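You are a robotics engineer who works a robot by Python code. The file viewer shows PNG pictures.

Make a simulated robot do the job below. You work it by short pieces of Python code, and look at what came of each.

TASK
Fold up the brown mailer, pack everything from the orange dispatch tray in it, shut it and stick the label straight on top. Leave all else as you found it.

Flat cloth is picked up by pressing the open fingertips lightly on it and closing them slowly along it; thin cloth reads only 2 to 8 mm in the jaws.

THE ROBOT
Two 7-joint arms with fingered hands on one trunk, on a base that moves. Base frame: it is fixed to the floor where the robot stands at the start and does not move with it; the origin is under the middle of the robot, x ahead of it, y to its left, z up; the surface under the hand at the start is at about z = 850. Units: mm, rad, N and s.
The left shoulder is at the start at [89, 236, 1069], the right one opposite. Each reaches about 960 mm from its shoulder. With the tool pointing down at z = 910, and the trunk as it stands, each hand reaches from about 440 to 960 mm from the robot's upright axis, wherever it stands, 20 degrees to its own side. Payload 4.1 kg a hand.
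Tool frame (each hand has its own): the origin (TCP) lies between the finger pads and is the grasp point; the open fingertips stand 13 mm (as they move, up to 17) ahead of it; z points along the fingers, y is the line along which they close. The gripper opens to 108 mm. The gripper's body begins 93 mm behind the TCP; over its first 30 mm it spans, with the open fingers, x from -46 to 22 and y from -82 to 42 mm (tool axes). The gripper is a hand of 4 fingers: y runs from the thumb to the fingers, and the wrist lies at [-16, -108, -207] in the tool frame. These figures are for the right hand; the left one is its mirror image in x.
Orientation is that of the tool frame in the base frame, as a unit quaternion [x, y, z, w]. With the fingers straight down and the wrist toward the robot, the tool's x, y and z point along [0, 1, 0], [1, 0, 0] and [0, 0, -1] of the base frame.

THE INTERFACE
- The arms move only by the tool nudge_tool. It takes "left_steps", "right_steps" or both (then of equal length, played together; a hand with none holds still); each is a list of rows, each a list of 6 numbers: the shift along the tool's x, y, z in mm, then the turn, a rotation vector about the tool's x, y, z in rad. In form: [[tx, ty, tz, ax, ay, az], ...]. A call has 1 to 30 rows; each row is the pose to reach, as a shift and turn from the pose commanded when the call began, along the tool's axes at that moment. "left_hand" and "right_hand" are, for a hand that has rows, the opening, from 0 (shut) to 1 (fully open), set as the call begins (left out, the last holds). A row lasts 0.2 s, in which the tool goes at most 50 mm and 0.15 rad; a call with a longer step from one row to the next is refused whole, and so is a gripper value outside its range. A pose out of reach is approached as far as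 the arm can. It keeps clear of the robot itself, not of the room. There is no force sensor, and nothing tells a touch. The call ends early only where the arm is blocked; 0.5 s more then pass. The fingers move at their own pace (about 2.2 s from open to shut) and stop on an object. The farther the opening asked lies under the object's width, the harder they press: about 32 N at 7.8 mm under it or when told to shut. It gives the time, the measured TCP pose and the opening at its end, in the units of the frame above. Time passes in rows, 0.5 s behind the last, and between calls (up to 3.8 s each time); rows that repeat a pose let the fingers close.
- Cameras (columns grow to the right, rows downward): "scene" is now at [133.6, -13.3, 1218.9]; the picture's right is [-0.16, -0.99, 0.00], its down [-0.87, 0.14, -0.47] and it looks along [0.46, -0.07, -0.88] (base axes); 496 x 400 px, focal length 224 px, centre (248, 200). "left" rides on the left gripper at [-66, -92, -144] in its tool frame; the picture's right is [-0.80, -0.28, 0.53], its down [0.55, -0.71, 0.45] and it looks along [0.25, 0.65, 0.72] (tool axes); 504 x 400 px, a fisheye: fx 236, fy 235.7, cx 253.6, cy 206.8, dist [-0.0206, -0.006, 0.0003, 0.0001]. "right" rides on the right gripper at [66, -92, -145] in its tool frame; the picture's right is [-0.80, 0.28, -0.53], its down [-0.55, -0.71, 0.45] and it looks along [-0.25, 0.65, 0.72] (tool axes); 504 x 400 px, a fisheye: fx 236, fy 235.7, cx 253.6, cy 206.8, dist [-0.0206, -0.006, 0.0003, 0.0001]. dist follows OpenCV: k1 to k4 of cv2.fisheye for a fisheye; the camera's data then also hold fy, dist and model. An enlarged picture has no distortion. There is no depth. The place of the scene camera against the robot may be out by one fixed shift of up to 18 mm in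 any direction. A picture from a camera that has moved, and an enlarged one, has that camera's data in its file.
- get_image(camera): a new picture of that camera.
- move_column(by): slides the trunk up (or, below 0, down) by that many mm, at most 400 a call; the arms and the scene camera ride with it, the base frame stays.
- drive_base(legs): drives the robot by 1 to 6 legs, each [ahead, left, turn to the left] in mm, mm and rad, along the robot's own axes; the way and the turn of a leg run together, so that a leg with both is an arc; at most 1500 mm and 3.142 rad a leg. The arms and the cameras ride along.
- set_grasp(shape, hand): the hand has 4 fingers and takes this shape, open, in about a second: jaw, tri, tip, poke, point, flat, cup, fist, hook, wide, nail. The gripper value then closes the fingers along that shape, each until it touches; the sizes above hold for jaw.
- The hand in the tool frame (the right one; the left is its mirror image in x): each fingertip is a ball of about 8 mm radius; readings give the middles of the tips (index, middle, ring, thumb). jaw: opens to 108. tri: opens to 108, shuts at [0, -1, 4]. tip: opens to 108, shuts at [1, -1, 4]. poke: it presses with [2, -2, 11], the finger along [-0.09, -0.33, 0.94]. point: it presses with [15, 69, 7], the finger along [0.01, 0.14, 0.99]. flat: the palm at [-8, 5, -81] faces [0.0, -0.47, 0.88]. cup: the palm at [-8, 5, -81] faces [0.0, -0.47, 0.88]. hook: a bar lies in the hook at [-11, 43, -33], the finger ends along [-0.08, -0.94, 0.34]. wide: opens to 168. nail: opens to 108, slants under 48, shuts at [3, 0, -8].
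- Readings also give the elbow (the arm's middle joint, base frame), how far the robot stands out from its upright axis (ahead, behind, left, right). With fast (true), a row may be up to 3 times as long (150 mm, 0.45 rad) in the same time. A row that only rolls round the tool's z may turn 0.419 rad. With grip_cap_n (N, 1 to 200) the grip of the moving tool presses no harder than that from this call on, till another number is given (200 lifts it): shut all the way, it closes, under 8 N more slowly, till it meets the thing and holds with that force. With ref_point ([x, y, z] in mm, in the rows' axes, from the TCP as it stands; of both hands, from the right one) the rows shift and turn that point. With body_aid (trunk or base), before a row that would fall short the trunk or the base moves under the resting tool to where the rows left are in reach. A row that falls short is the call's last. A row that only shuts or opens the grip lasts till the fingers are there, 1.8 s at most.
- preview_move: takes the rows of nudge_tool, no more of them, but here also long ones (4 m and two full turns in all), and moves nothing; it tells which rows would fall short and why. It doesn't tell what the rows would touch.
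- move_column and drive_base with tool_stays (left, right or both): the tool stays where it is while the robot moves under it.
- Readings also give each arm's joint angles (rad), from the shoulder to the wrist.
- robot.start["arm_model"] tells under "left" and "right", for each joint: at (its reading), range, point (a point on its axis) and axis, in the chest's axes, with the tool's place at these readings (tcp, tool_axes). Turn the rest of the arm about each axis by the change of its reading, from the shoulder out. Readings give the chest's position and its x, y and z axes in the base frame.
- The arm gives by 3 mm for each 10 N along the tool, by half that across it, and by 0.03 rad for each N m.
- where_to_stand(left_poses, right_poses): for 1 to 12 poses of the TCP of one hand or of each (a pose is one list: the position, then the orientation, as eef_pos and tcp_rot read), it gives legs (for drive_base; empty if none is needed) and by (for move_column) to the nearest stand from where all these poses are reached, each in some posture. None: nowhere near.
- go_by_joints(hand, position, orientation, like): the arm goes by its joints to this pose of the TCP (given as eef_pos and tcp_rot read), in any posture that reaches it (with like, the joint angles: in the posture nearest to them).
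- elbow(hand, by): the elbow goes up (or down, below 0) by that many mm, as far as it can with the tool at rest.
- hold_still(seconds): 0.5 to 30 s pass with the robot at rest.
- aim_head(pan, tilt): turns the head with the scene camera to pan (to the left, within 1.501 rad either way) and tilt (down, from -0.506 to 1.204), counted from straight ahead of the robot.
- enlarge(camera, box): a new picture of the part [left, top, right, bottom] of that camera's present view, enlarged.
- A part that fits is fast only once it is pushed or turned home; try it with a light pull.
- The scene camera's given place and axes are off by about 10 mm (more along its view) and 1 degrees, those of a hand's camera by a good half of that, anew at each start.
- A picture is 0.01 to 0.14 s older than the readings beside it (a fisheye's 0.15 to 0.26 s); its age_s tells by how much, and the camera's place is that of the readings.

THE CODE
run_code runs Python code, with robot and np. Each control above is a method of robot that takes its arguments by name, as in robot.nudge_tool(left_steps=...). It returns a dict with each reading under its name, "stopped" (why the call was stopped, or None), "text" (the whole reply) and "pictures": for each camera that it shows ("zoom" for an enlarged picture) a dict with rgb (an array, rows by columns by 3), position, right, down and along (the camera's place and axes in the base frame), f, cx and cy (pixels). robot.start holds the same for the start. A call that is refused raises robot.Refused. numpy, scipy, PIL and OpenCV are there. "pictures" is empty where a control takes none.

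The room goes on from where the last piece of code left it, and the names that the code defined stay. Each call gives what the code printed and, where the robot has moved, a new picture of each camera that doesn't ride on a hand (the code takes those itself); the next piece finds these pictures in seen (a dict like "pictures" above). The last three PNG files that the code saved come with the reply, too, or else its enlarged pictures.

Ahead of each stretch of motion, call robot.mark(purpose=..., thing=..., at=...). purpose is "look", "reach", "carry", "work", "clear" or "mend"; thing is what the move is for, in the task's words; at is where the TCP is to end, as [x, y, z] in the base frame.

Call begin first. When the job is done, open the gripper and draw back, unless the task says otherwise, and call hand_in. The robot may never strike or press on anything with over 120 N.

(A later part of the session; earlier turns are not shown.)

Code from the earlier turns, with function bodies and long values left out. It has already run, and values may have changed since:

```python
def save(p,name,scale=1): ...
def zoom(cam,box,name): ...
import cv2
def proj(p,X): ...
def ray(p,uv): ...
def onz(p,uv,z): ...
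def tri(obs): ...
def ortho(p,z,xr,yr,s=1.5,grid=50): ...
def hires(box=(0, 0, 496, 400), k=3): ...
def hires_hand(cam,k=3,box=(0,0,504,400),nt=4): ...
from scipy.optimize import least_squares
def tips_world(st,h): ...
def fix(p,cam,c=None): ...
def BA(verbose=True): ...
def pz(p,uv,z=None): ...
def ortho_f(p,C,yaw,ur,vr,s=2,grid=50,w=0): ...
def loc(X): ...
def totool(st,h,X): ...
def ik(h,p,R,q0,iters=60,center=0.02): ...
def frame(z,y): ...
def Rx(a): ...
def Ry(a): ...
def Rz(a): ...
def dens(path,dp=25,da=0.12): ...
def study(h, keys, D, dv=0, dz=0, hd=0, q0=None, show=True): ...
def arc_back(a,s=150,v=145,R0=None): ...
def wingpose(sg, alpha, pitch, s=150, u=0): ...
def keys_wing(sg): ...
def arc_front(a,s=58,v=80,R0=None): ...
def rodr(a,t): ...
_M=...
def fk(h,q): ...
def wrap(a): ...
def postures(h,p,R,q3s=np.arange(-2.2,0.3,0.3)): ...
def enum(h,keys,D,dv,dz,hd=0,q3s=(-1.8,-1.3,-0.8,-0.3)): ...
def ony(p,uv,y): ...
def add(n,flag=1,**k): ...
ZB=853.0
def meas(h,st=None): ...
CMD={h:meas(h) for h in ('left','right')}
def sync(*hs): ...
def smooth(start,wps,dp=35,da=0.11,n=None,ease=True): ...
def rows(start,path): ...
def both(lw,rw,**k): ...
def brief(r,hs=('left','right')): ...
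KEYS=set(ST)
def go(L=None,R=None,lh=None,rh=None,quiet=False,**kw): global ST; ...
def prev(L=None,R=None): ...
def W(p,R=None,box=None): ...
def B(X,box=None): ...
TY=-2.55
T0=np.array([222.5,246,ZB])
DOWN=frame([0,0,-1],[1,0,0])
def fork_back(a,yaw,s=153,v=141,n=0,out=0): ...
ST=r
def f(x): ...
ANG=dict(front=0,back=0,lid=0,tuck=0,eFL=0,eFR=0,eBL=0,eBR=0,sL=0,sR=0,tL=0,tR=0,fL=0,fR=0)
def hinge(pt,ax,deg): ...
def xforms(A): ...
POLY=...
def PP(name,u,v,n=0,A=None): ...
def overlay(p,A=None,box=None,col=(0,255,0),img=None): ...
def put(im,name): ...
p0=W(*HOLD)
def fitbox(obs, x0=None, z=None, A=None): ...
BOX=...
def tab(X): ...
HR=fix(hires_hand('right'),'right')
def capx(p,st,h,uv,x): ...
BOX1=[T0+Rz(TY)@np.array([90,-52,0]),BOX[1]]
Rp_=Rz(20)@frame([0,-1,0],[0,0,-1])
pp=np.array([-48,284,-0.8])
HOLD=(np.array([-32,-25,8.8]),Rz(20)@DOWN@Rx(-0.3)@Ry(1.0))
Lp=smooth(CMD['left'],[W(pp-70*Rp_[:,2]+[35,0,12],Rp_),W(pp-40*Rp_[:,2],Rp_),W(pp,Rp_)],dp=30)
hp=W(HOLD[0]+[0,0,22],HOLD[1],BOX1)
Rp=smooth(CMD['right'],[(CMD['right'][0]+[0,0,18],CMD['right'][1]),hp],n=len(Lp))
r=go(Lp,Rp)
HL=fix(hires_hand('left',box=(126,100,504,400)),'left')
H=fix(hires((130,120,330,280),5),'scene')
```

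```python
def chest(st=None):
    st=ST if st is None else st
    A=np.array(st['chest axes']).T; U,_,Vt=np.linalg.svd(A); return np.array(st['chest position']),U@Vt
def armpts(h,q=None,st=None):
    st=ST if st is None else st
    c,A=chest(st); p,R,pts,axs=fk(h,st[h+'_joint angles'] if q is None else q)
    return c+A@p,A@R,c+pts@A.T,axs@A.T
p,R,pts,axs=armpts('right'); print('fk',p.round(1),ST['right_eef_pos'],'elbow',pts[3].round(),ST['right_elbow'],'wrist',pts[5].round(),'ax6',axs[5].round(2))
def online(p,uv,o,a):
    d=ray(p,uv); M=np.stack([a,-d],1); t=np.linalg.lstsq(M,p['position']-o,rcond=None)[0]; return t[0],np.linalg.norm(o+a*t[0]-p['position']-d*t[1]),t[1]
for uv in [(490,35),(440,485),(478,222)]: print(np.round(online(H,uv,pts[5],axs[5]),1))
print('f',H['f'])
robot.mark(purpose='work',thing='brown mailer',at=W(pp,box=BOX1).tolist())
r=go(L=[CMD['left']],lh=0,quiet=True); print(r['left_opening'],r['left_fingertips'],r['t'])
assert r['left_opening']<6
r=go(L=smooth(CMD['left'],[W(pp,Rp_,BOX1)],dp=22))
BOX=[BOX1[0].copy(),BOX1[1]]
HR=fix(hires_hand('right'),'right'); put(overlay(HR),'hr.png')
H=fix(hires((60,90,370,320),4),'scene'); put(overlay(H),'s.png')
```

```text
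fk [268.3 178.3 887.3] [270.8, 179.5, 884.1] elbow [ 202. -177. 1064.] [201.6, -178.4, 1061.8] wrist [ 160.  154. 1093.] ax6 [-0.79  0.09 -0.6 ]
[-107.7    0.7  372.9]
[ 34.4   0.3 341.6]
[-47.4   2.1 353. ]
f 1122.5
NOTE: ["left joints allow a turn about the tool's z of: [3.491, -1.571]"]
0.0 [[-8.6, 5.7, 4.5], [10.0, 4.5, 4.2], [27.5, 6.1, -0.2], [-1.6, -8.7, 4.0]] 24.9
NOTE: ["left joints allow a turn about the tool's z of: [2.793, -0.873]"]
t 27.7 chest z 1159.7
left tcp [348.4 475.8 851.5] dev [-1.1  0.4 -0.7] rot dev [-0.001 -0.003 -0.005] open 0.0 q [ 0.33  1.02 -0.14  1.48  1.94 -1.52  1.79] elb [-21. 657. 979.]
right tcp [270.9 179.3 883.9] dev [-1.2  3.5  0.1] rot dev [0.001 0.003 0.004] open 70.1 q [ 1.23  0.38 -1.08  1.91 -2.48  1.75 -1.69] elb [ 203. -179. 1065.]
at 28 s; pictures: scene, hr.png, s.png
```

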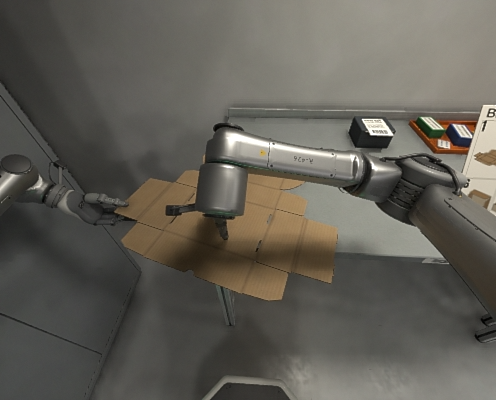

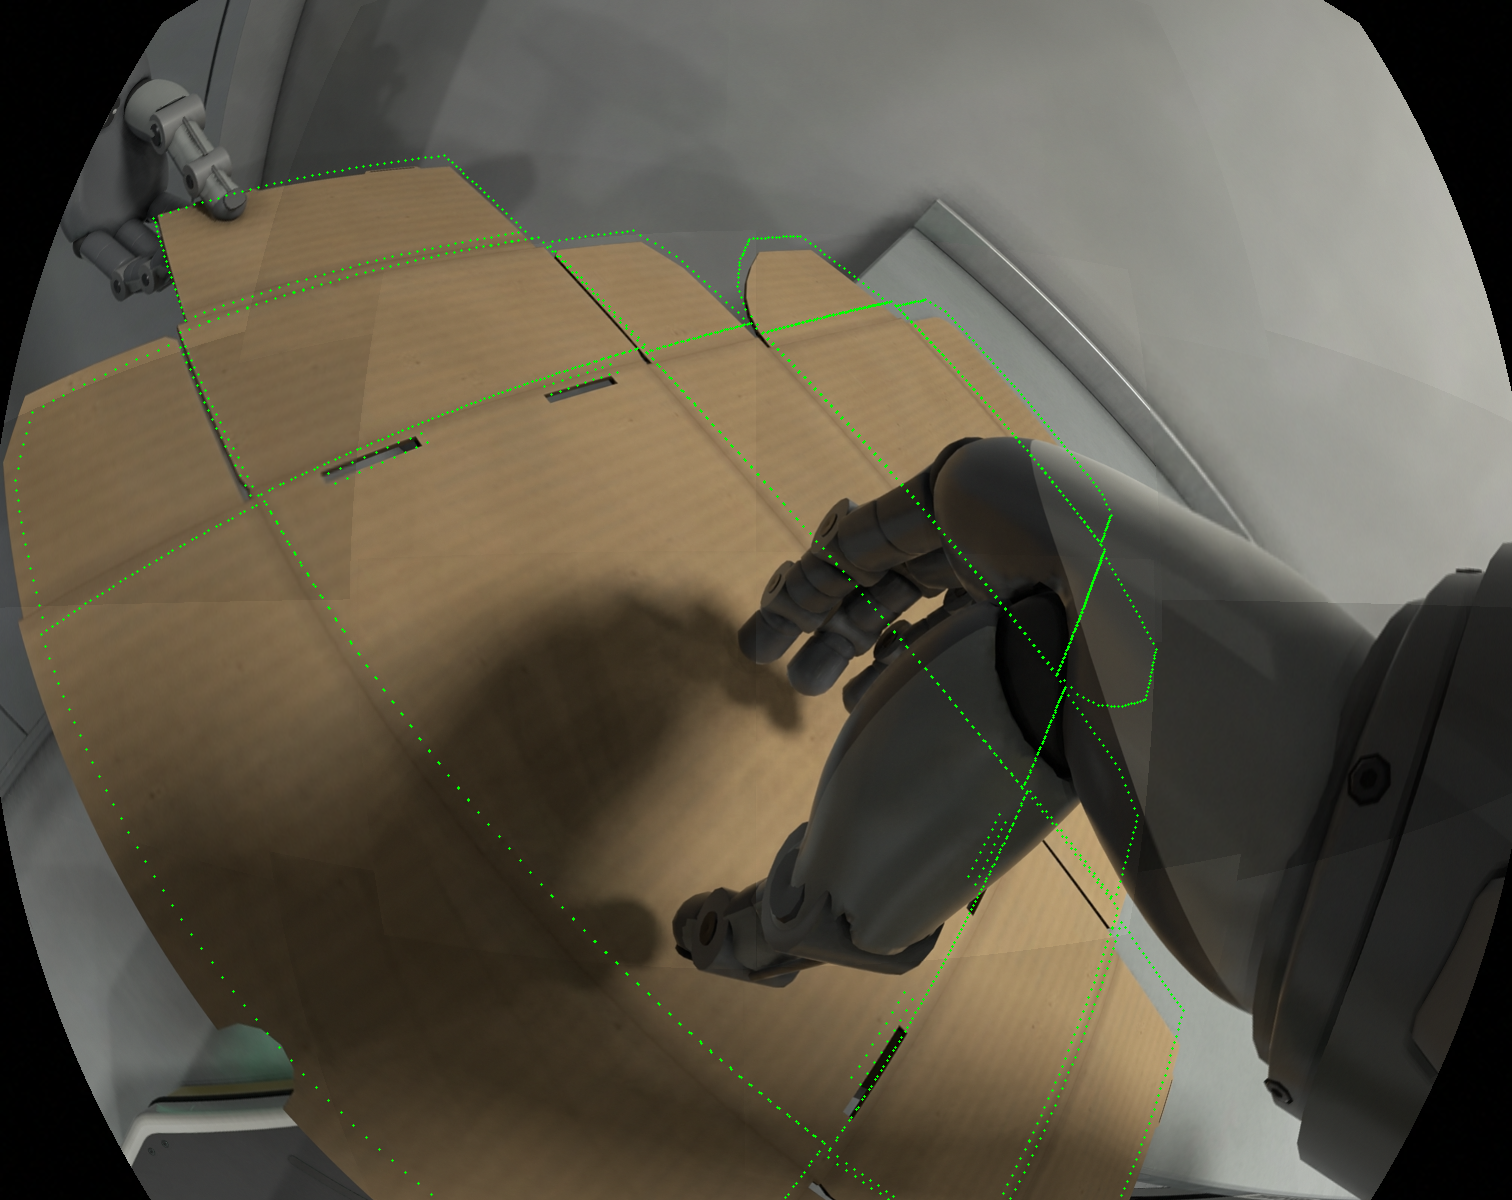

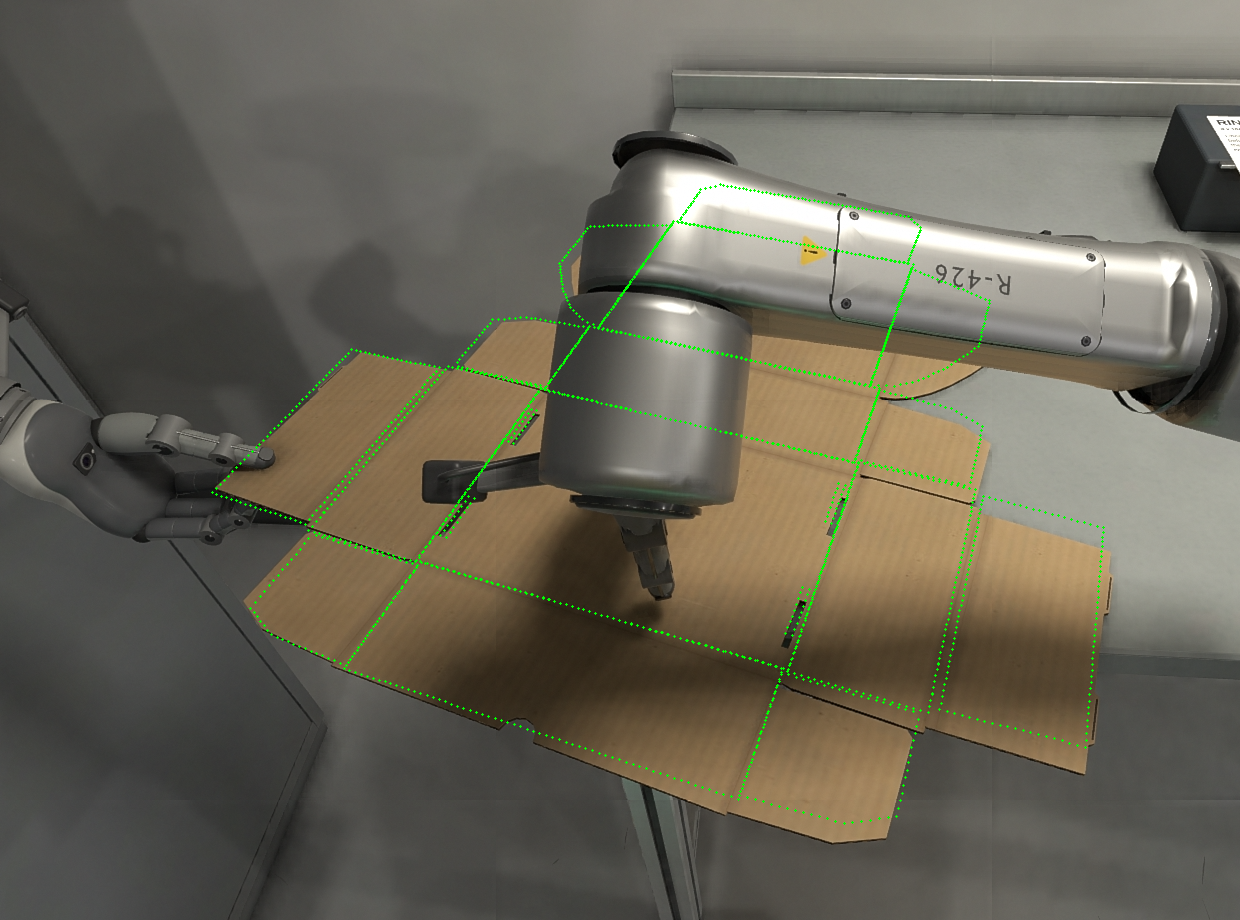

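```python
BOX=fitbox([(H,[46,-122,0],(836,518)),(H,[-46,-122,0],(795,624)),(H,[-80.5,-299,0],(1085,773)),(H,[-151.5,-207.5,0],(886,837)),(H,[46,122,0],(524,430)),(HR,[46,122,0],(580,390)),(HR,[-46,122,0],(371,461)),(HR,[-46,-122,0],(875,1071))])
for n,X in dict(centre=[0,0,0],lidflap=[240,125,0],wingR=[-80,-299,0],wingRb=[80,-299,0],baseFR=[-87,-128,0],baseFL=[-87,128,0],frontmid=[-87,0,0],thumb=[-70,-40,0],index=[10,0,0]).items(): print(n,tab(W(X)))
def armcaps(h,q=None,st=None):
    # capsules (a,b,r) of the arm in the base frame
    p,R,pts,axs=armpts(h,q,st); g=-1 if h=='right' else 1
    return p,R,pts,axs
pL,RL,ptsL,axsL=armpts('left'); print('left ax6',axsL[5].round(2))
```

```text
box [302.3 189.6 -19.1] res [ 1.5 -1.7  0.4  2.  -0.7 -0.   2.3  3.2  0.7  0.6  1.  -2.   0.5  3.4 -4.2 -4.6]
centre [ 82.2 -52.8]
lidflap [347.9  -1.3]
wingR [ -79.6 -316.7]
wingRb [  73.8 -362.2]
baseFR [ -37.6 -150.8]
baseFL [35.2 94.6]
frontmid [ -1.2 -28.1]
thumb [  3.7 -71.3]
index [ 91.8 -55.7]
left ax6 [-0.2  -0.59  0.78]
at 28 s; pictures: none, as the robot has not moved
```

```python
def tips_for(o):
    f=np.interp(o,[0,28,70,108],[6,21,43.4,61.7]); tx=np.interp(o,[0,28,70,108],[1,-1,-5,-7])
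    return np.array([[9,f,4.3],[-10,f,4.1],[-28,f,0],[tx,-max(f,9),3]])
def handsph(h,o):
    T=tips_for(o); S=[]
    def seg(a,b,ra,rb,n):
        for t in np.linspace(0,1,n): S.append(np.r_[np.array(a)*(1-t)+np.array(b)*t,ra*(1-t)+rb*t])
    for t in T[:3]:
        pip=np.array([t[0],np.interp(o,[0,28,70,108],[40,44,50,48]),-37+t[2]-4]); dip=t+0.35*(pip-t)+[0,np.interp(o,[0,70,108],[4,4,0]),0]
        seg(t,dip,8.3,9.5,3); seg(dip,pip,9.5,11,4); seg(pip,[t[0]*1.1,33,-80],11,12,5)
    mcp=np.array([3,np.interp(o,[0,108],[-36,-47]),-55])
    seg(T[3],mcp,9,13,7); seg(mcp,[4,-36,-100],15,22,4)
    for x in (5,-13,-32): seg([x,25,-88],[x*0.7-5,-20,-120],17,22,4)
    seg([-16,-52,-133],[-16,-78,-167],36,38,3); seg([70,-98,-152],[20,-78,-155],27,14,4)
    S=np.array(S)
    if h=='left': S[:,0]*=-1
    return S
def solveq(h,p,R,q0,q3=None,st=None):
    c,A=chest(st); o=postures(h,A.T@(p-c),A.T@R,[q0[2] if q3 is None else q3])
    if not o: return None
    return [x for x in o if np.sign(x[0][5])==np.sign(q0[5])][0][0]
def bodysph(h,p,R,o,q=None):
    S=handsph(h,o); S=np.c_[p+S[:,:3]@R.T,S[:,3]]
    if q is None: return S
    p2,R2,pts,axs=armpts(h,q); g=-1 if h=='right' else 1; w=p+R@_M[h]['wt']; a=axs[5]*g; E=[]
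    for t in (-5,30,70): E.append(np.r_[w+a*t,50])
    for t in np.linspace(0.1,1,7): E.append(np.r_[(w+a*75)*(1-t)+(pts[4]+a*20)*t,40])
    for t in np.linspace(0.3,1,3): E.append(np.r_[pts[4]*(1-t)+pts[3]*t,55])
    return np.r_[S,np.array(E)]
def drawsph(p,S,im,col=(255,0,255)):
    for s in S:
        uv=proj(p,s[:3]); 
        if np.isfinite(uv).all() and abs(uv).max()<5000: cv2.circle(im,(int(uv[0]),int(uv[1])),int(s[3]*p['f']/max(1,(s[:3]-p['position'])@p['along'] if p.get('model')!='fisheye' else np.linalg.norm(s[:3]-p['position']))),col,1)
    return im
def polydist(Pl,X):
    # signed-free distance of points X (n,2) to a convex-ish polygon (0 inside)
    Pl=np.array(Pl,float); a=Pl; b=np.roll(Pl,-1,0); ab=b-a
    t=np.clip(((X[:,None]-a)*ab).sum(-1)/(ab*ab).sum(-1),0,1); d=np.linalg.norm(X[:,None]-a-t[...,None]*ab,axis=-1).min(1)
    cr=ab[:,0]*(X[:,None,1]-a[:,1])-ab[:,1]*(X[:,None,0]-a[:,0]); ins=(cr>=0).all(1)|(cr<=0).all(1)
    return np.where(ins,0,d)
def gaps(S,A=None,box=None,names=None,lim=15):
    T=xforms(ANG if A is None else A); Xb=B(S[:,:3],box); out={}
    for n in names or POLY:
        Xl=(Xb-T[n][:3,3])@T[n][:3,:3]; d=np.hypot(polydist(POLY[n],Xl[:,:2]),Xl[:,2]+0.75)-0.75-S[:,3]; i=d.argmin()
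        if d[i]<lim: out[n]=(round(float(d[i]),1),int(i))
    return out
def tablegap(S):
    X=(S[:,:3]-T0)@Rz(TY); lo=np.array([0,-1500,-30.]); hi=np.array([690,0,-1.5])
    d=np.linalg.norm(np.maximum(0,np.maximum(lo-X,X-hi)),axis=1)-S[:,3]; return round(float(d.min()),1),int(d.argmin())
def cursph(h): return bodysph(h,*meas(h),ST[h+'_opening'],np.array(ST[h+'_joint angles']))
Hs=fix(hires((0,60,496,330),3),'scene'); im=Hs['rgb'].copy()
for h in ('left','right'): drawsph(Hs,cursph(h),im)
put(im,'s.png')
def holdpose(h,c,yaw,tilt,o,press=3.5):
    # thumb and fingers both on the base; tilt about the tool's y; returns the box-frame pose
    T=tips_for(o); 
    if h=='left': T[:,0]*=-1
    T[3,2]+=1
    def mk(b): return Rz(yaw)@DOWN@Ry(tilt)@Rx(b)
    bs=np.linspace(-25,25,501); b=bs[np.argmin([abs((T[:3]@mk(b).T)[:,2].min()-(T[3]@mk(b).T)[2]) for b in bs])]
    R=mk(b); return np.array([c[0],c[1],8.6-(T[:3]@R.T)[:,2].min()-press]),R
qR=np.array(ST['right_joint angles'])
for yaw,tilt in ((20,0),(50,-30),(60,-35),(70,-35),(60,-45)):
    hp=holdpose('right',(-20,-25),yaw,tilt,70); P,R=W(*hp); q=solveq('right',P,R,qR)
    S=bodysph('right',P,R,70,q)
    phi=max(a for a in range(90,140) if not gaps(S,dict(ANG,back=a),names=['back','lid','tuck','fR','fL','eBR'],lim=5))
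    print(yaw,tilt,hp[0].round(),q.round(2),'max back',phi,'tips',[tab(P+R@t) for t in tips_for(70)[[0,3]]],'wrist',B(P+R@_M['right']['wt']).round())
```

```text
20 0 [-20. -25.   9.] [ 0.8   0.16 -1.08  1.99 -2.96  1.92 -1.82] max back 108 tips [array([ 98.7, -59.5]), array([ 12.9, -78.7])] wrist [-117.  -78.  216.]
50 -30 [-20. -25.  10.] [ 0.6   0.   -1.08  2.01  2.85  1.88 -2.77] max back 120 tips [array([ 88. , -40.6]), array([  24.5, -101.4])] wrist [-166.  -69.  187.]
60 -35 [-20. -25.  10.] [ 0.53  0.03 -1.08  2.07  2.81  1.75 -2.98] max back 122 tips [array([ 82.2, -35.4]), array([  30.9, -106.8])] wrist [-170.  -90.  177.]
70 -35 [-20. -25.  10.] [ 0.55  0.12 -1.08  2.12  2.95  1.63 -3.03] max back 120 tips [array([ 75.6, -31.4]), array([  37.5, -110.6])] wrist [-156. -115.  177.]
60 -45 [-20. -25.   9.] [ 0.37 -0.07 -1.08  2.05  2.53  1.64  3.05] max back 129 tips [array([ 81.7, -35.1]), array([  32.6, -108. ])] wrist [-195.  -87.  153.]
at 28 s; pictures: s.png
```

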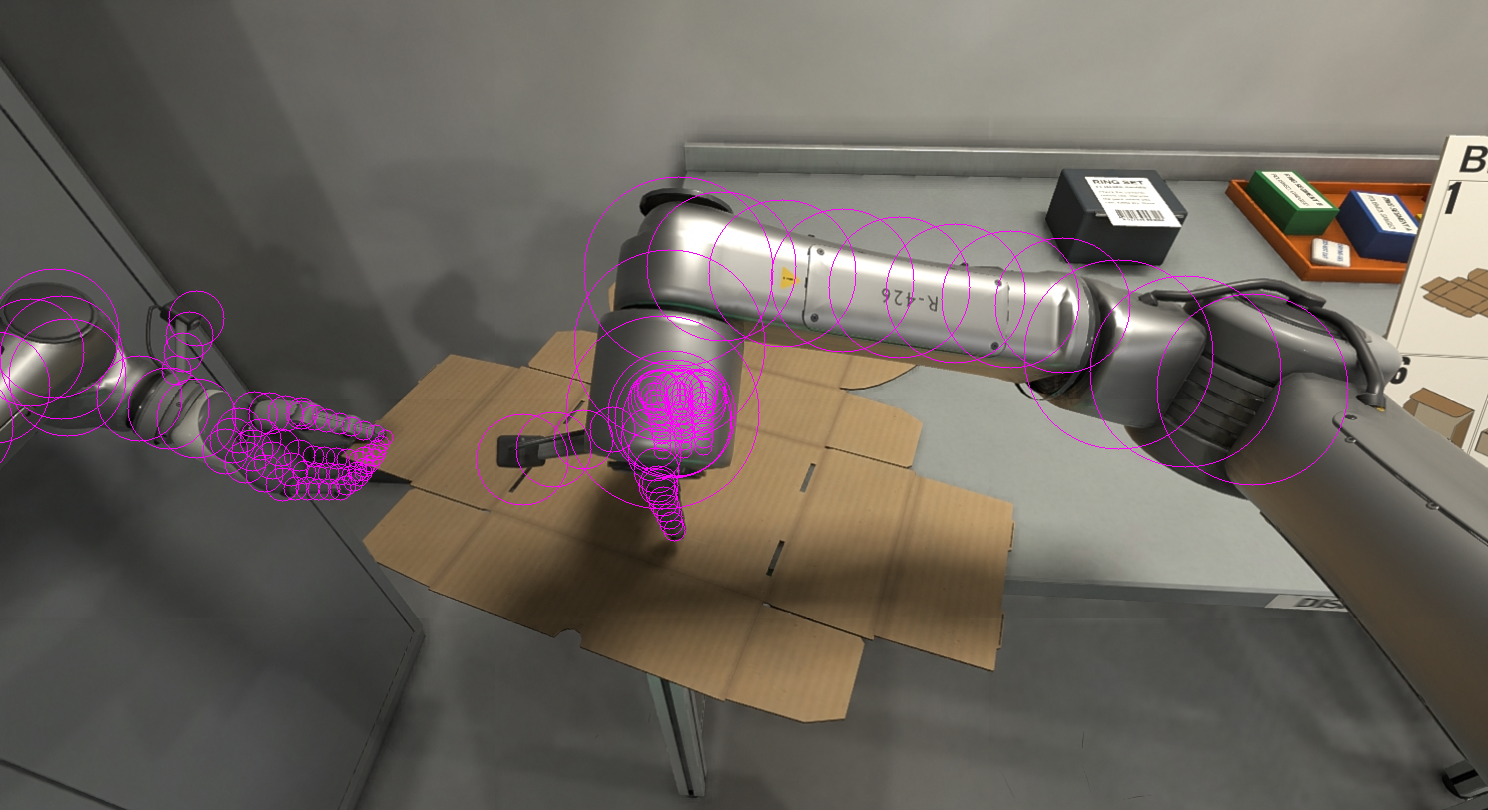

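```python
def follow(h,path,q0=None):
    c,A=chest(); q=np.array(ST[h+'_joint angles'] if q0 is None else q0,float); out=[]
    for p,R in path:
        q,ep,er,_=ik(h,A.T@(p-c),A.T@R,q,iters=25,center=0.01); out.append((q.copy(),ep+100*er))
    return out
for yaw,tilt in ((20,0),(45,-30),(55,-35),(60,-45)):
    hp=holdpose('right',(-20,-25),yaw,tilt,70); P,R=W(*hp); pa=smooth(CMD['right'],[(P,R)]); q,e=follow('right',pa)[-1]
    S=bodysph('right',P,R,70,q)
    phi=max(a for a in range(90,140) if not gaps(S,dict(ANG,back=a),names=['back','lid','tuck','fR','fL','eBR'],lim=2))
    print(yaw,tilt,hp[0].round(),q.round(2),round(e,1),'max back',phi,gaps(S,dict(ANG,back=phi+2),names=['back','lid','tuck','fR'],lim=2),'elb',armpts('right',q)[2][3].round())
    prev(R=pa)
```

```text
20 0 [-20. -25.   9.] [ 1.39  0.42 -1.32  1.85 -2.37  1.58 -1.5 ] 0.0 max back 105 {'tuck': (-6.3, 71)} elb [ 215. -171. 1124.]
every row is in reach
right fingertips at the last pose, as now bent (base frame): [[318.0, 183.0, 859.0], [318.0, 165.0, 859.0], [318.0, 146.0, 863.0], [232.0, 168.0, 860.0]]
45 -30 [-20. -25.  10.] [ 1.95  0.16 -1.89  1.81 -2.21  1.32 -1.54] 0.0 max back 116 {'tuck': (-2.0, 72)} elb [ 192.  -18. 1290.]
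every row is in reach
right fingertips at the last pose, as now bent (base frame): [[310.0, 200.0, 859.0], [317.0, 185.0, 868.0], [323.0, 172.0, 881.0], [240.0, 148.0, 860.0]]
55 -35 [-20. -25.  10.] [ 2.05  0.11 -1.98  1.88 -2.31  1.24 -1.51] 0.0 max back 123 {'tuck': (-1.4, 71)} elb [ 176.    9. 1312.]
every row is in reach
right fingertips at the last pose, as now bent (base frame): [[305.0, 205.0, 859.0], [314.0, 193.0, 869.0], [321.0, 182.0, 883.0], [246.0, 142.0, 859.0]]
60 -45 [-20. -25.   9.] [ 2.11 -0.01 -2.06  1.91 -2.39  1.31 -1.48] 0.0 max back 134 {'tuck': (-3.4, 70)} elb [ 154.   57. 1313.]
every row is in reach
right fingertips at the last pose, as now bent (base frame): [[302.0, 208.0, 859.0], [310.0, 199.0, 871.0], [317.0, 190.0, 888.0], [250.0, 138.0, 859.0]]
at 28 s; pictures: scene
```

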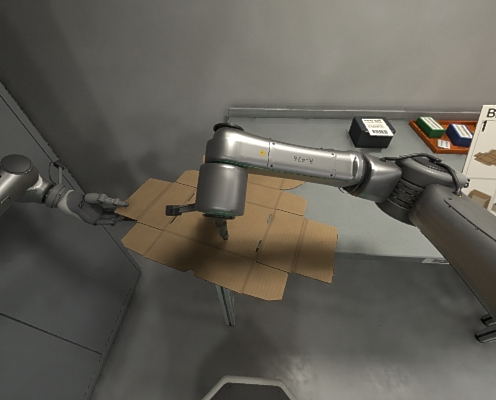

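```python
def check(h,path,o,angs=None,ignore=(),lim=6,arm=True):
    qs=follow(h,path); worst={}
    for i,((p,R),(q,e)) in enumerate(zip(path,qs)):
        oo=o[i] if hasattr(o,'__len__') else o
        S=bodysph(h,p,R,oo,q if arm else None); g=gaps(S,angs[i] if angs else None,names=[n for n in POLY if n not in ignore],lim=lim)
        t=tablegap(S)
        if t[0]<lim+4: g['table']=t
        if e>1: g['ik']=(-round(e,1),0)
        for k,v in g.items():
            if k not in worst or v[0]<worst[k][0]: worst[k]=v+(i,)
    el=np.array([armpts(h,q)[2][3] for q,e in qs])
    print(h,len(path),'rows; tight:',worst,'| q end',qs[-1][0].round(2),'elbow y',el[:,1].min().round(),el[:,1].max().round())
    return qs
FV=153
def fb(a,yaw,**k): return W(*fork_back(a,yaw,s=158,v=FV,**k))
p0,R0=CMD['left']; RL=fb(0,30)[1]
Lin=smooth(CMD['left'],[(p0-42*R0[:,2],R0),(W([60,338,-1]),RL),(W([165,322,-1]),RL),fb(0,30,out=75,n=-1),fb(0,30,n=-1)],dp=35)
qs=check('left',Lin,28)
arc=[(a,np.interp(a,[0,30,90,120],[30,24,5,-10])) for a in range(0,121,8)]
Larc=[fb(a,y,n=13*min(1,a/16)-1) for a,y in arc]
check('left',Lin+Larc,28,[ANG]*len(Lin)+[dict(ANG,back=a) for a,y in arc],ignore=['fL'])
prev(L=Lin); prev(L=Lin+Larc)
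```

```text
left 15 rows; tight: {'ik': (np.float64(-819.4), 0, 8), 'table': (9.3, 24, 14)} | q end [ 2.94  2.54  2.54  1.29 -2.83 -1.26 -2.97] elbow y 421.0 688.0
left 31 rows; tight: {'ik': (np.float64(-819.4), 0, 8), 'table': (9.3, 24, 14)} | q end [ 1.69  0.48  2.54  1.34 -1.04 -1.98 -1.45] elbow y 302.0 688.0
left hand would fall short: row 8, 9, 10 (row 8: the arm is stretched; short by 19.0 mm and 0.0 rad; another posture of the arm reaches the last pose; with body_aid the robot looks for a place from which the rows are in reach)
left fingertips at the last pose, as now bent (base frame): [[592.0, 252.0, 848.0], [574.0, 247.0, 848.0], [555.0, 248.0, 849.0], [585.0, 250.0, 861.0]]
left hand would fall short: row 8, 9, 10 (row 8: the arm is stretched; short by 19.0 mm and 0.0 rad; another posture of the arm reaches the last pose; with body_aid the robot looks for a place from which the rows are in reach)
left fingertips at the last pose, as now bent (base frame): [[348.0, 330.0, 994.0], [357.0, 330.0, 978.0], [367.0, 334.0, 963.0], [341.0, 334.0, 981.0]]
at 28 s; pictures: scene
```

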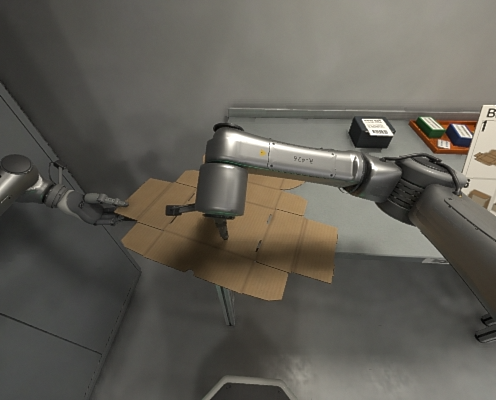

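```python
def fb(a,yaw,**k): return W(*fork_back(a,yaw,s=154,v=FV,**k))
RL=fb(0,34)[1]
Lin=smooth(CMD['left'],[(p0-40*R0[:,2]+[0,0,3],R0),(p0-42*R0[:,2]+[25,0,70],RL),(fb(0,34,out=75)[0]+[-60,25,85],RL),(fb(0,34,out=66)[0]+[0,0,40],RL),fb(0,34,out=62,n=2),fb(0,34,out=30,n=-1),fb(0,34,n=-1)],dp=35)
qs=check('left',Lin,28,lim=10)
print([round(q[3],2) for q,e in qs])
arc=[(a,np.interp(a,[0,30,90,120],[34,26,5,-10])) for a in range(0,121,8)]
Larc=[fb(a,y,n=13*min(1,a/16)-1) for a,y in arc]
check('left',Lin+Larc,28,[ANG]*len(Lin)+[dict(ANG,back=a) for a,y in arc],ignore=['fL'],lim=12)
prev(L=Lin); prev(L=Lin+Larc)
```

```text
left 16 rows; tight: {'tL': (8.1, 24, 1), 'eBL': (-2.3, 56, 15), 'table': (8.5, 24, 15)} | q end [ 0.93  0.58 -0.5   0.93  1.68 -1.2   1.99] elbow y 479.0 685.0
[np.float64(1.41), np.float64(1.38), np.float64(1.49), np.float64(1.52), np.float64(1.51), np.float64(1.52), np.float64(1.52), np.float64(1.52), np.float64(1.49), np.float64(1.42), np.float64(1.29), np.float64(1.13), np.float64(1.02), np.float64(0.96), np.float64(0.94), np.float64(0.93)]
left 32 rows; tight: {'tL': (8.1, 24, 1), 'eBL': (-2.3, 56, 15), 'table': (8.5, 24, 15)} | q end [ 0.32  0.47  0.31  1.69  2.02 -1.31  0.  ] elbow y 479.0 685.0
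every row is in reach
left fingertips at the last pose, as now bent (base frame): [[589.0, 254.0, 848.0], [571.0, 248.0, 848.0], [552.0, 247.0, 849.0], [581.0, 252.0, 861.0]]
every row is in reach
left fingertips at the last pose, as now bent (base frame): [[350.0, 330.0, 991.0], [359.0, 329.0, 974.0], [369.0, 333.0, 959.0], [343.0, 333.0, 977.0]]
at 28 s; pictures: scene
```

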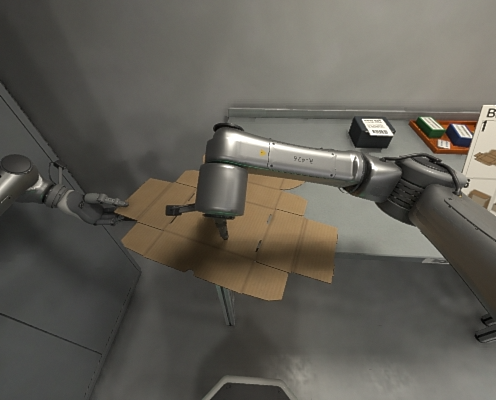

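```python
def fb(a,yaw,**k): return W(*fork_back(a,yaw,s=158,v=FV,**k))
Y0=25; RL=fb(0,Y0)[1]
Lin=smooth(CMD['left'],[(p0-40*R0[:,2]+[0,0,3],R0),(p0-42*R0[:,2]+[25,0,70],fb(0,32)[1]),(fb(0,Y0,out=75)[0]+[-60,25,85],fb(0,32)[1]),(fb(0,Y0,out=66)[0]+[0,0,40],RL),fb(0,Y0,out=62,n=2),fb(0,Y0,out=30,n=-1),fb(0,Y0,n=-1)],dp=35)
check('left',Lin,28,lim=10)
hp=holdpose('right',(-20,-25),58,-40,70,press=3.5); P,R=W(*hp)
Rin=smooth(CMD['right'],[(P+[0,0,22],R),(P+[0,0,7],R)],n=len(Lin)-2)+[(P+[0,0,2.5],R),(P,R)]
check('right',Rin[:-2],70,lim=5)
robot.mark(purpose='reach',thing="brown mailer's back wall and lid",at=Lin[-1][0].tolist())
r=go(L=[CMD['left']],lh=0.26,quiet=True)
r=go(Lin,Rin); print(r['right_fingertips'],tips_world(r,'right')[:,2]-8-ZB)
HL=fix(hires_hand('left',box=(126,100,504,400)),'left'); put(overlay(HL),'hl.png')
HR=fix(hires_hand('right'),'right'); put(overlay(HR),'hr.png')
```

```text
left 16 rows; tight: {'tL': (7.9, 24, 1), 'ik': (np.float64(-13.8), 0, 13), 'table': (10.3, 12, 15)} | q end [ 1.18  0.42 -0.33  0.31  1.58 -1.44  1.56] elbow y 398.0 682.0
right 14 rows; tight: {'base': (3.8, 0, 13), 'table': (5.3, 0, 13)} | q end [ 2.1   0.06 -2.02  1.91 -2.34  1.26 -1.5 ] elbow y -173.0 31.0
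NOTE: ["left joints allow a turn about the tool's z of: [2.793, -0.873]"]
NOTE: ['left hand out of reach, approached as far as the arm can: row 14 (row 14: the arm is stretched; short by 20.0 mm and 0.0 rad)', "left joints allow a turn about the tool's z of: [1.92, 0.0]", "right joints allow a turn about the tool's z of: [1.745, -0.873]"]
t 33.3 chest z 1158.8
left tcp [577.3 311.9 871.6] dev [-6.5 57.9 19.6] rot dev [ 0.003 -0.006  0.002] open 27.3 q [ 1.11  0.52 -0.28  0.45  1.57 -1.52  1.6 ] elb [ 208.  444. 1058.]
right tcp [274.8 173.2 869.8] dev [-0.4  0.7  7.3] rot dev [-0.003  0.002 -0.002] open 70.1 q [ 1.63  0.27 -1.61  1.97 -2.6   1.64 -2.  ] elb [ 222.  -93. 1186.]
[[9.7, 43.1, 4.1], [-8.5, 43.2, 3.9], [-28.2, 43.0, 0.6], [-5.3, -43.3, 2.9]] [ 3.896 15.777 30.943  5.543]
at 33 s; pictures: scene, hl.png, hr.png
```

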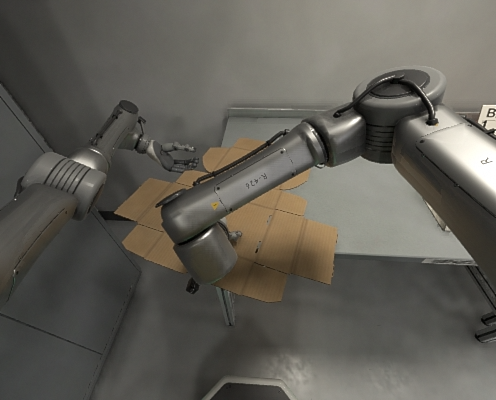

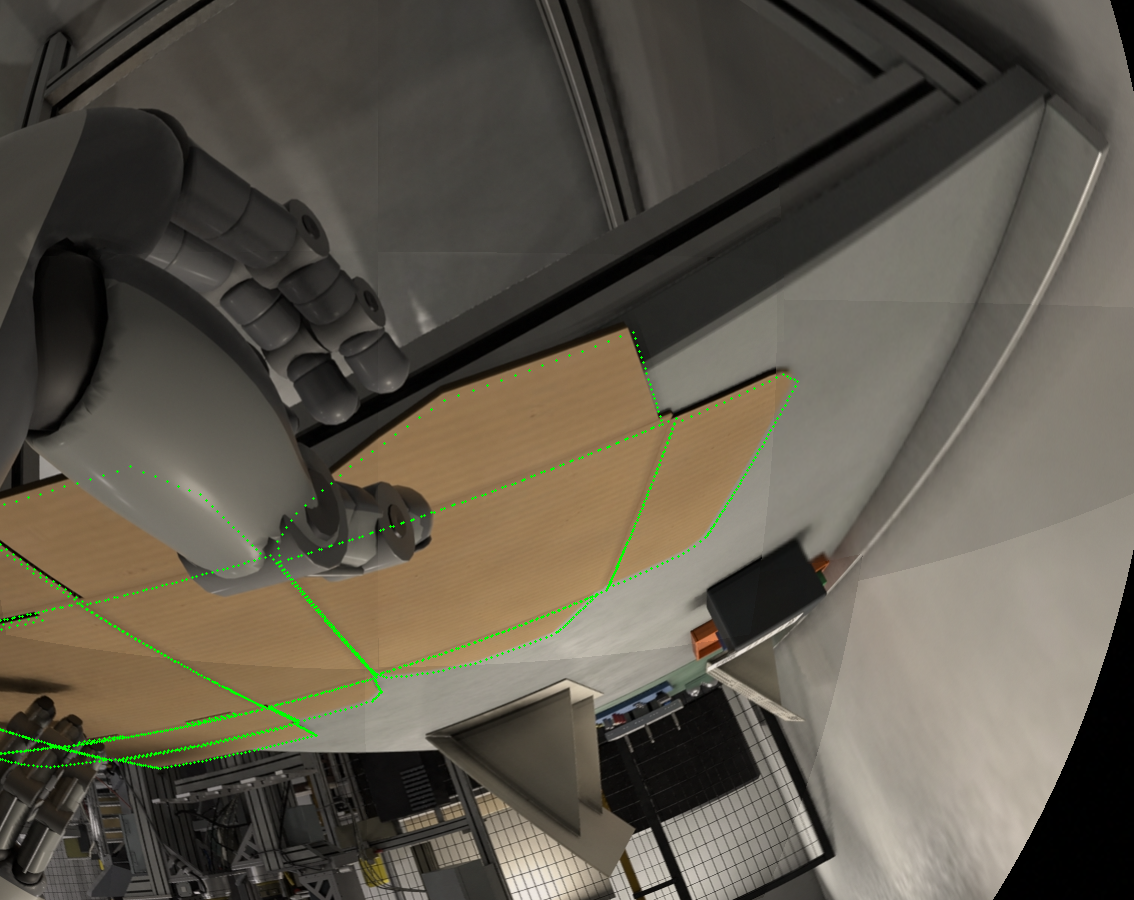

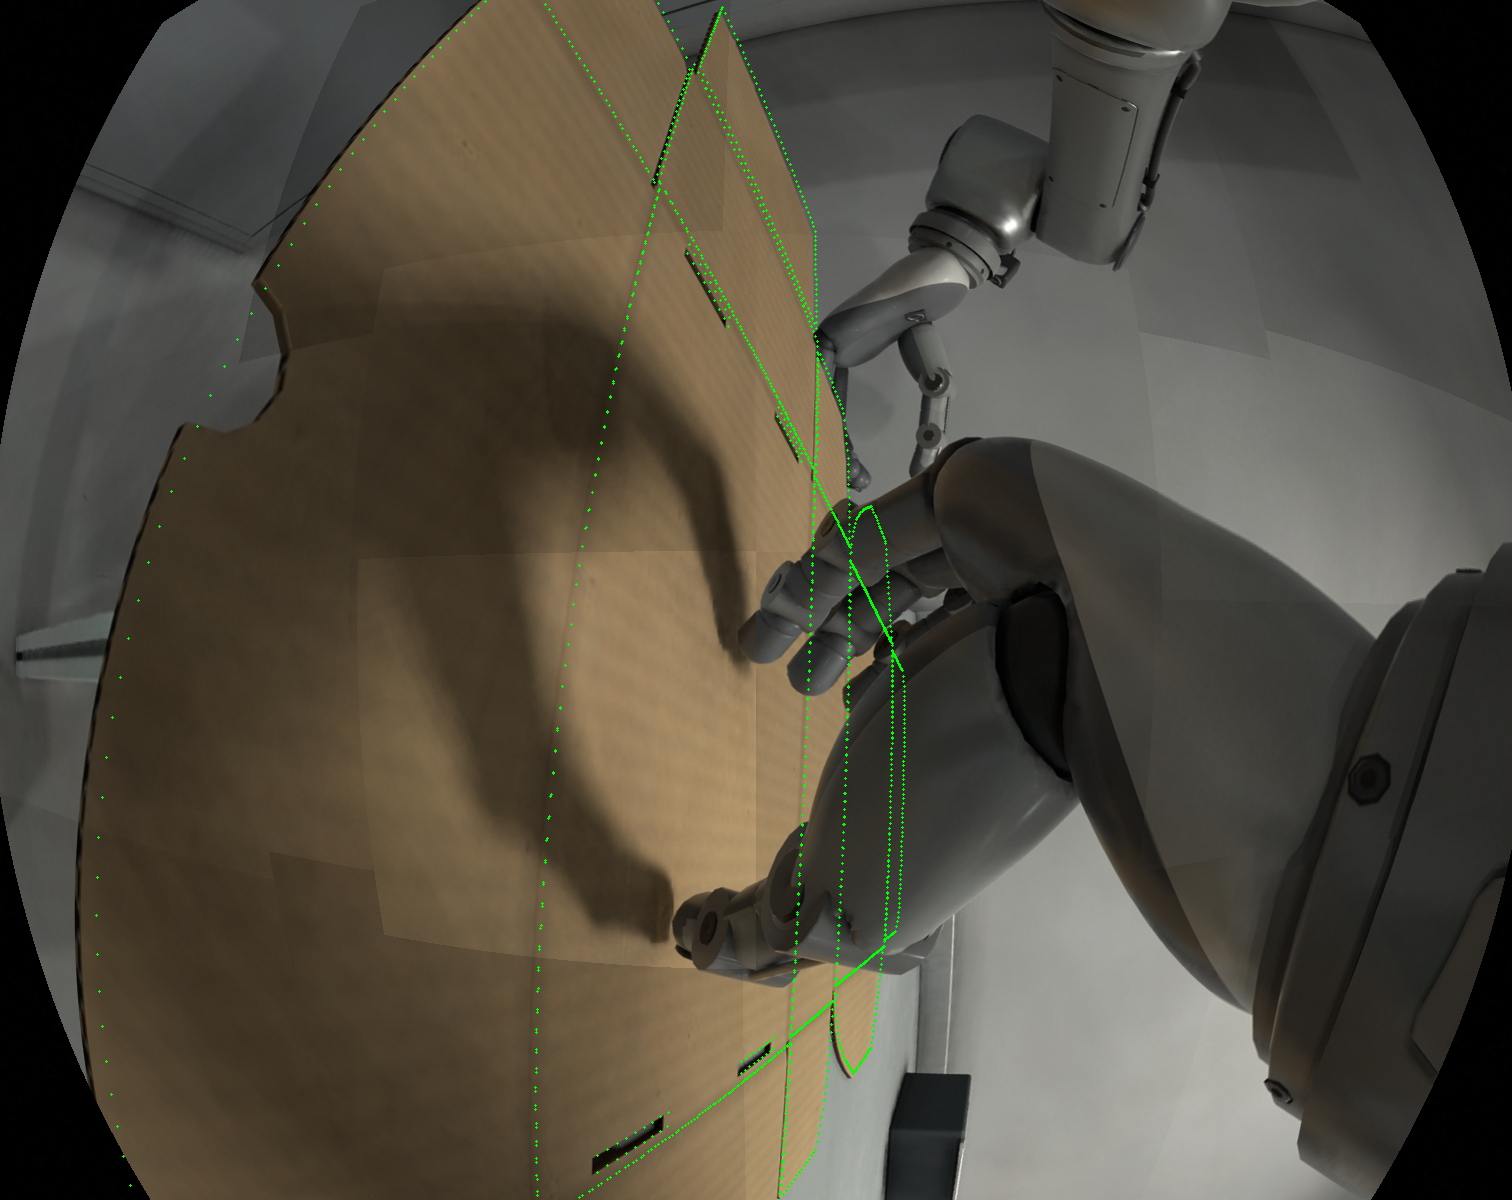

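```python
def cmd_from_preview(h):
    r=robot.preview_move(**{h+'_steps':[[0,0,0,0,0,0]]}); T=np.array(r[h+' fingertips at the last pose, as now bent (base frame)'])
    R=meas(h)[1]; return (T-np.array(ST[h+'_fingertips'])@R.T).mean(0)
for h in ('left','right'): print(h,cmd_from_preview(h).round(1),meas(h)[0],CMD[h][0].round(1))
def go(L=None,R=None,lh=None,rh=None,quiet=False,force=False,**kw):
    global ST
    n=max(len(L or []),len(R or []))
    if L and len(L)<n: L=L+[L[-1]]*(n-len(L))
    if R and len(R)<n: R=R+[R[-1]]*(n-len(R))
    k=int(np.ceil(n/30)); m=int(np.ceil(n/k))
    for i in range(0,n,m):
        a={}
        if L: a['left_steps']=rows(CMD['left'],L[i:i+m])
        if R: a['right_steps']=rows(CMD['right'],R[i:i+m])
        if not force:
            t=robot.preview_move(**a)['text']
            if 'every row is in reach' not in t or 'short' in t: print(t); raise RuntimeError('would fall short')
        a.update(kw)
        if lh is not None and i==0: a['left_hand']=float(lh)
        if rh is not None and i==0: a['right_hand']=float(rh)
        r=robot.nudge_tool(**a); ST=r
        extra=[l for l in r['text'].split('\n') if l.split(':')[0] not in KEYS and 'joints allow' not in l]
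        if extra: print('NOTE:',extra)
        if L: CMD['left']=L[i:i+m][-1]
        if R: CMD['right']=R[i:i+m][-1]
        if r['stopped'] or 'out of reach' in r['text']:
            print('STOPPED',r['stopped']); brief(r); raise RuntimeError('stopped')
    if not quiet: print('t',r['t'],'chest z',r['chest position'][2]); brief(r)
    return r
```

```text
left [574.6 312.8 872. ] [577.3 311.9 871.6] [583.8 254.  852. ]
right [274.8 173.6 870.3] [274.8 173.2 869.8] [275.2 172.5 862.5]
at 33 s; pictures: scene
```

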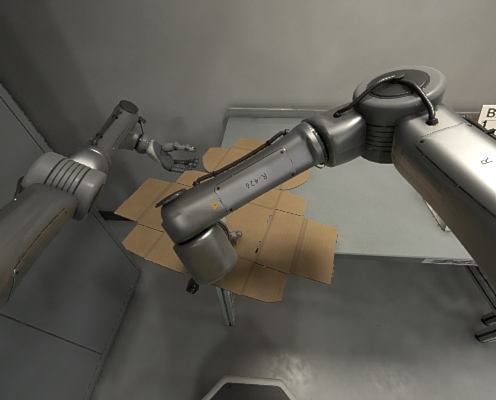

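```python
sync(); CMD['left']=(CMD['left'][0]+[-1.5,0.5,0],CMD['left'][1])
def fb(a,yaw,**k): return W(*fork_back(a,yaw,s=156,v=FV,**k))
Y0=32
Lin=smooth(CMD['left'],[fb(0,Y0,out=58,n=1),fb(0,Y0,n=-1)],dp=20)
check('left',Lin,28,lim=10)
hp=holdpose('right',(-20,-25),58,-40,70,press=3.5); P,R=W(*hp); R=R@Rx(1.0)
Rin=smooth(CMD['right'],[(P,R)],n=len(Lin))
r=go(Lin,Rin); print(r['right_fingertips'],tips_world(r,'right')[:,2]-8-ZB)
HL=fix(hires_hand('left',box=(126,100,504,400)),'left'); put(overlay(HL),'hl.png')
z=zoom('right',[200,100,360,340],'z1.png')
```

```text
left 6 rows; tight: {'eBL': (1.9, 56, 5), 'table': (8.9, 24, 5)} | q end [ 0.93  0.49 -0.31  0.86  1.52 -1.33  1.93] elbow y 454.0 483.0
t 34.9 chest z 1158.9
left tcp [580.9 257.8 852.7] dev [-1.   3.1  0.7] rot dev [-0.005 -0.002 -0.006] open 27.3 q [ 0.92  0.49 -0.28  0.88  1.5  -1.35  1.93] elb [173. 452. 988.]
right tcp [276.  175.2 865.1] dev [0.8 2.7 2.6] rot dev [ 0.001 -0.005  0.001] open 70.2 q [ 1.62  0.26 -1.61  1.95 -2.6   1.63 -2.  ] elb [ 220.  -93. 1182.]
[[7.8, 42.8, 3.5], [-8.5, 43.2, 3.9], [-28.2, 43.0, 0.6], [-5.3, -43.3, 2.9]] [ 0.602 10.847 26.031  1.085]
at 35 s; pictures: scene, hl.png, z1.png
```

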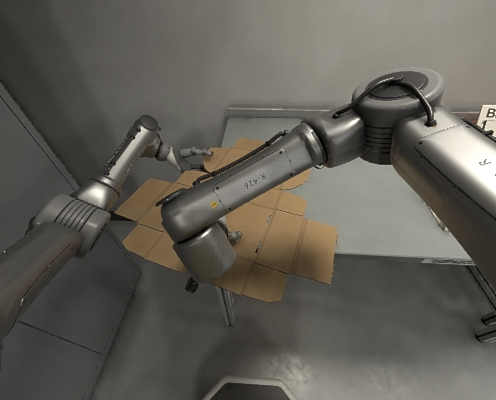

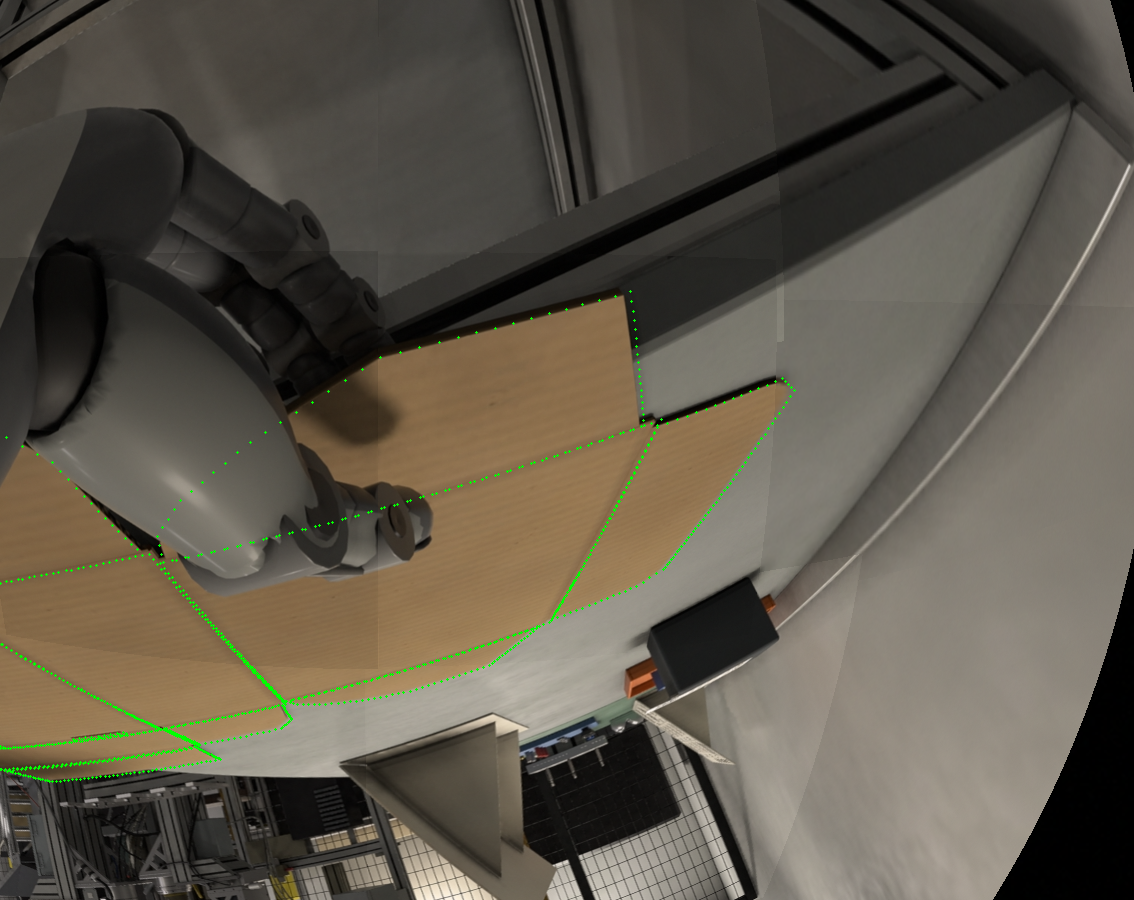

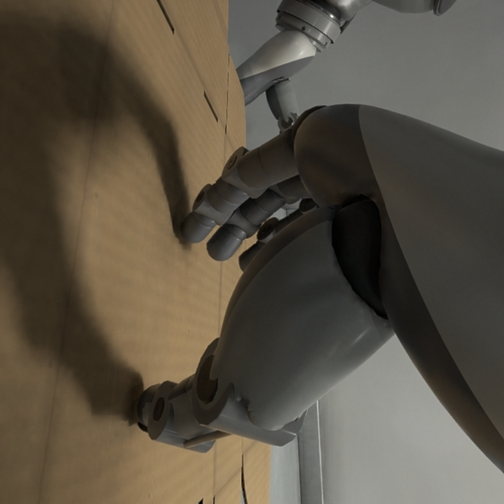

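```python
S=cursph('right'); print('max back',max(a for a in range(90,140) if not gaps(S,dict(ANG,back=a),names=['back','lid','tuck','fR','fL','eBR'],lim=0)))
def yb(a): return np.interp(a,[0,30,90,120],[32,26,5,-10])
Larc=[fb(0,32,n=6)]+[fb(a,yb(a),n=12) for a in (3,9,16,23,30,37,44,50)]
robot.mark(purpose='work',thing="brown mailer's back wall",at=fb(115,-8,n=12)[0].tolist())
r=go(Larc)
ANG['back']=50
H=fix(hires((100,70,350,290),4),'scene'); put(overlay(H),'s.png')
HR=fix(hires_hand('right'),'right'); put(overlay(HR),'hr.png')
```

```text
max back 113
t 37.2 chest z 1158.5
left tcp [521.5 276.1 980.2] dev [ 0.9  0.2 -0. ] rot dev [-0.004 -0.003  0.005] open 27.4 q [ 0.68  0.54 -0.01  1.33  1.72 -1.22  1.29] elb [109. 499. 932.]
right tcp [276.  174.4 867.5] dev [0.8 1.9 5. ] rot dev [ 0.007 -0.008  0.   ] open 69.0 q [ 1.62  0.26 -1.61  1.96 -2.6   1.64 -2.  ] elb [ 218.  -91. 1184.]
at 37 s; pictures: scene, s.png, hr.png
```

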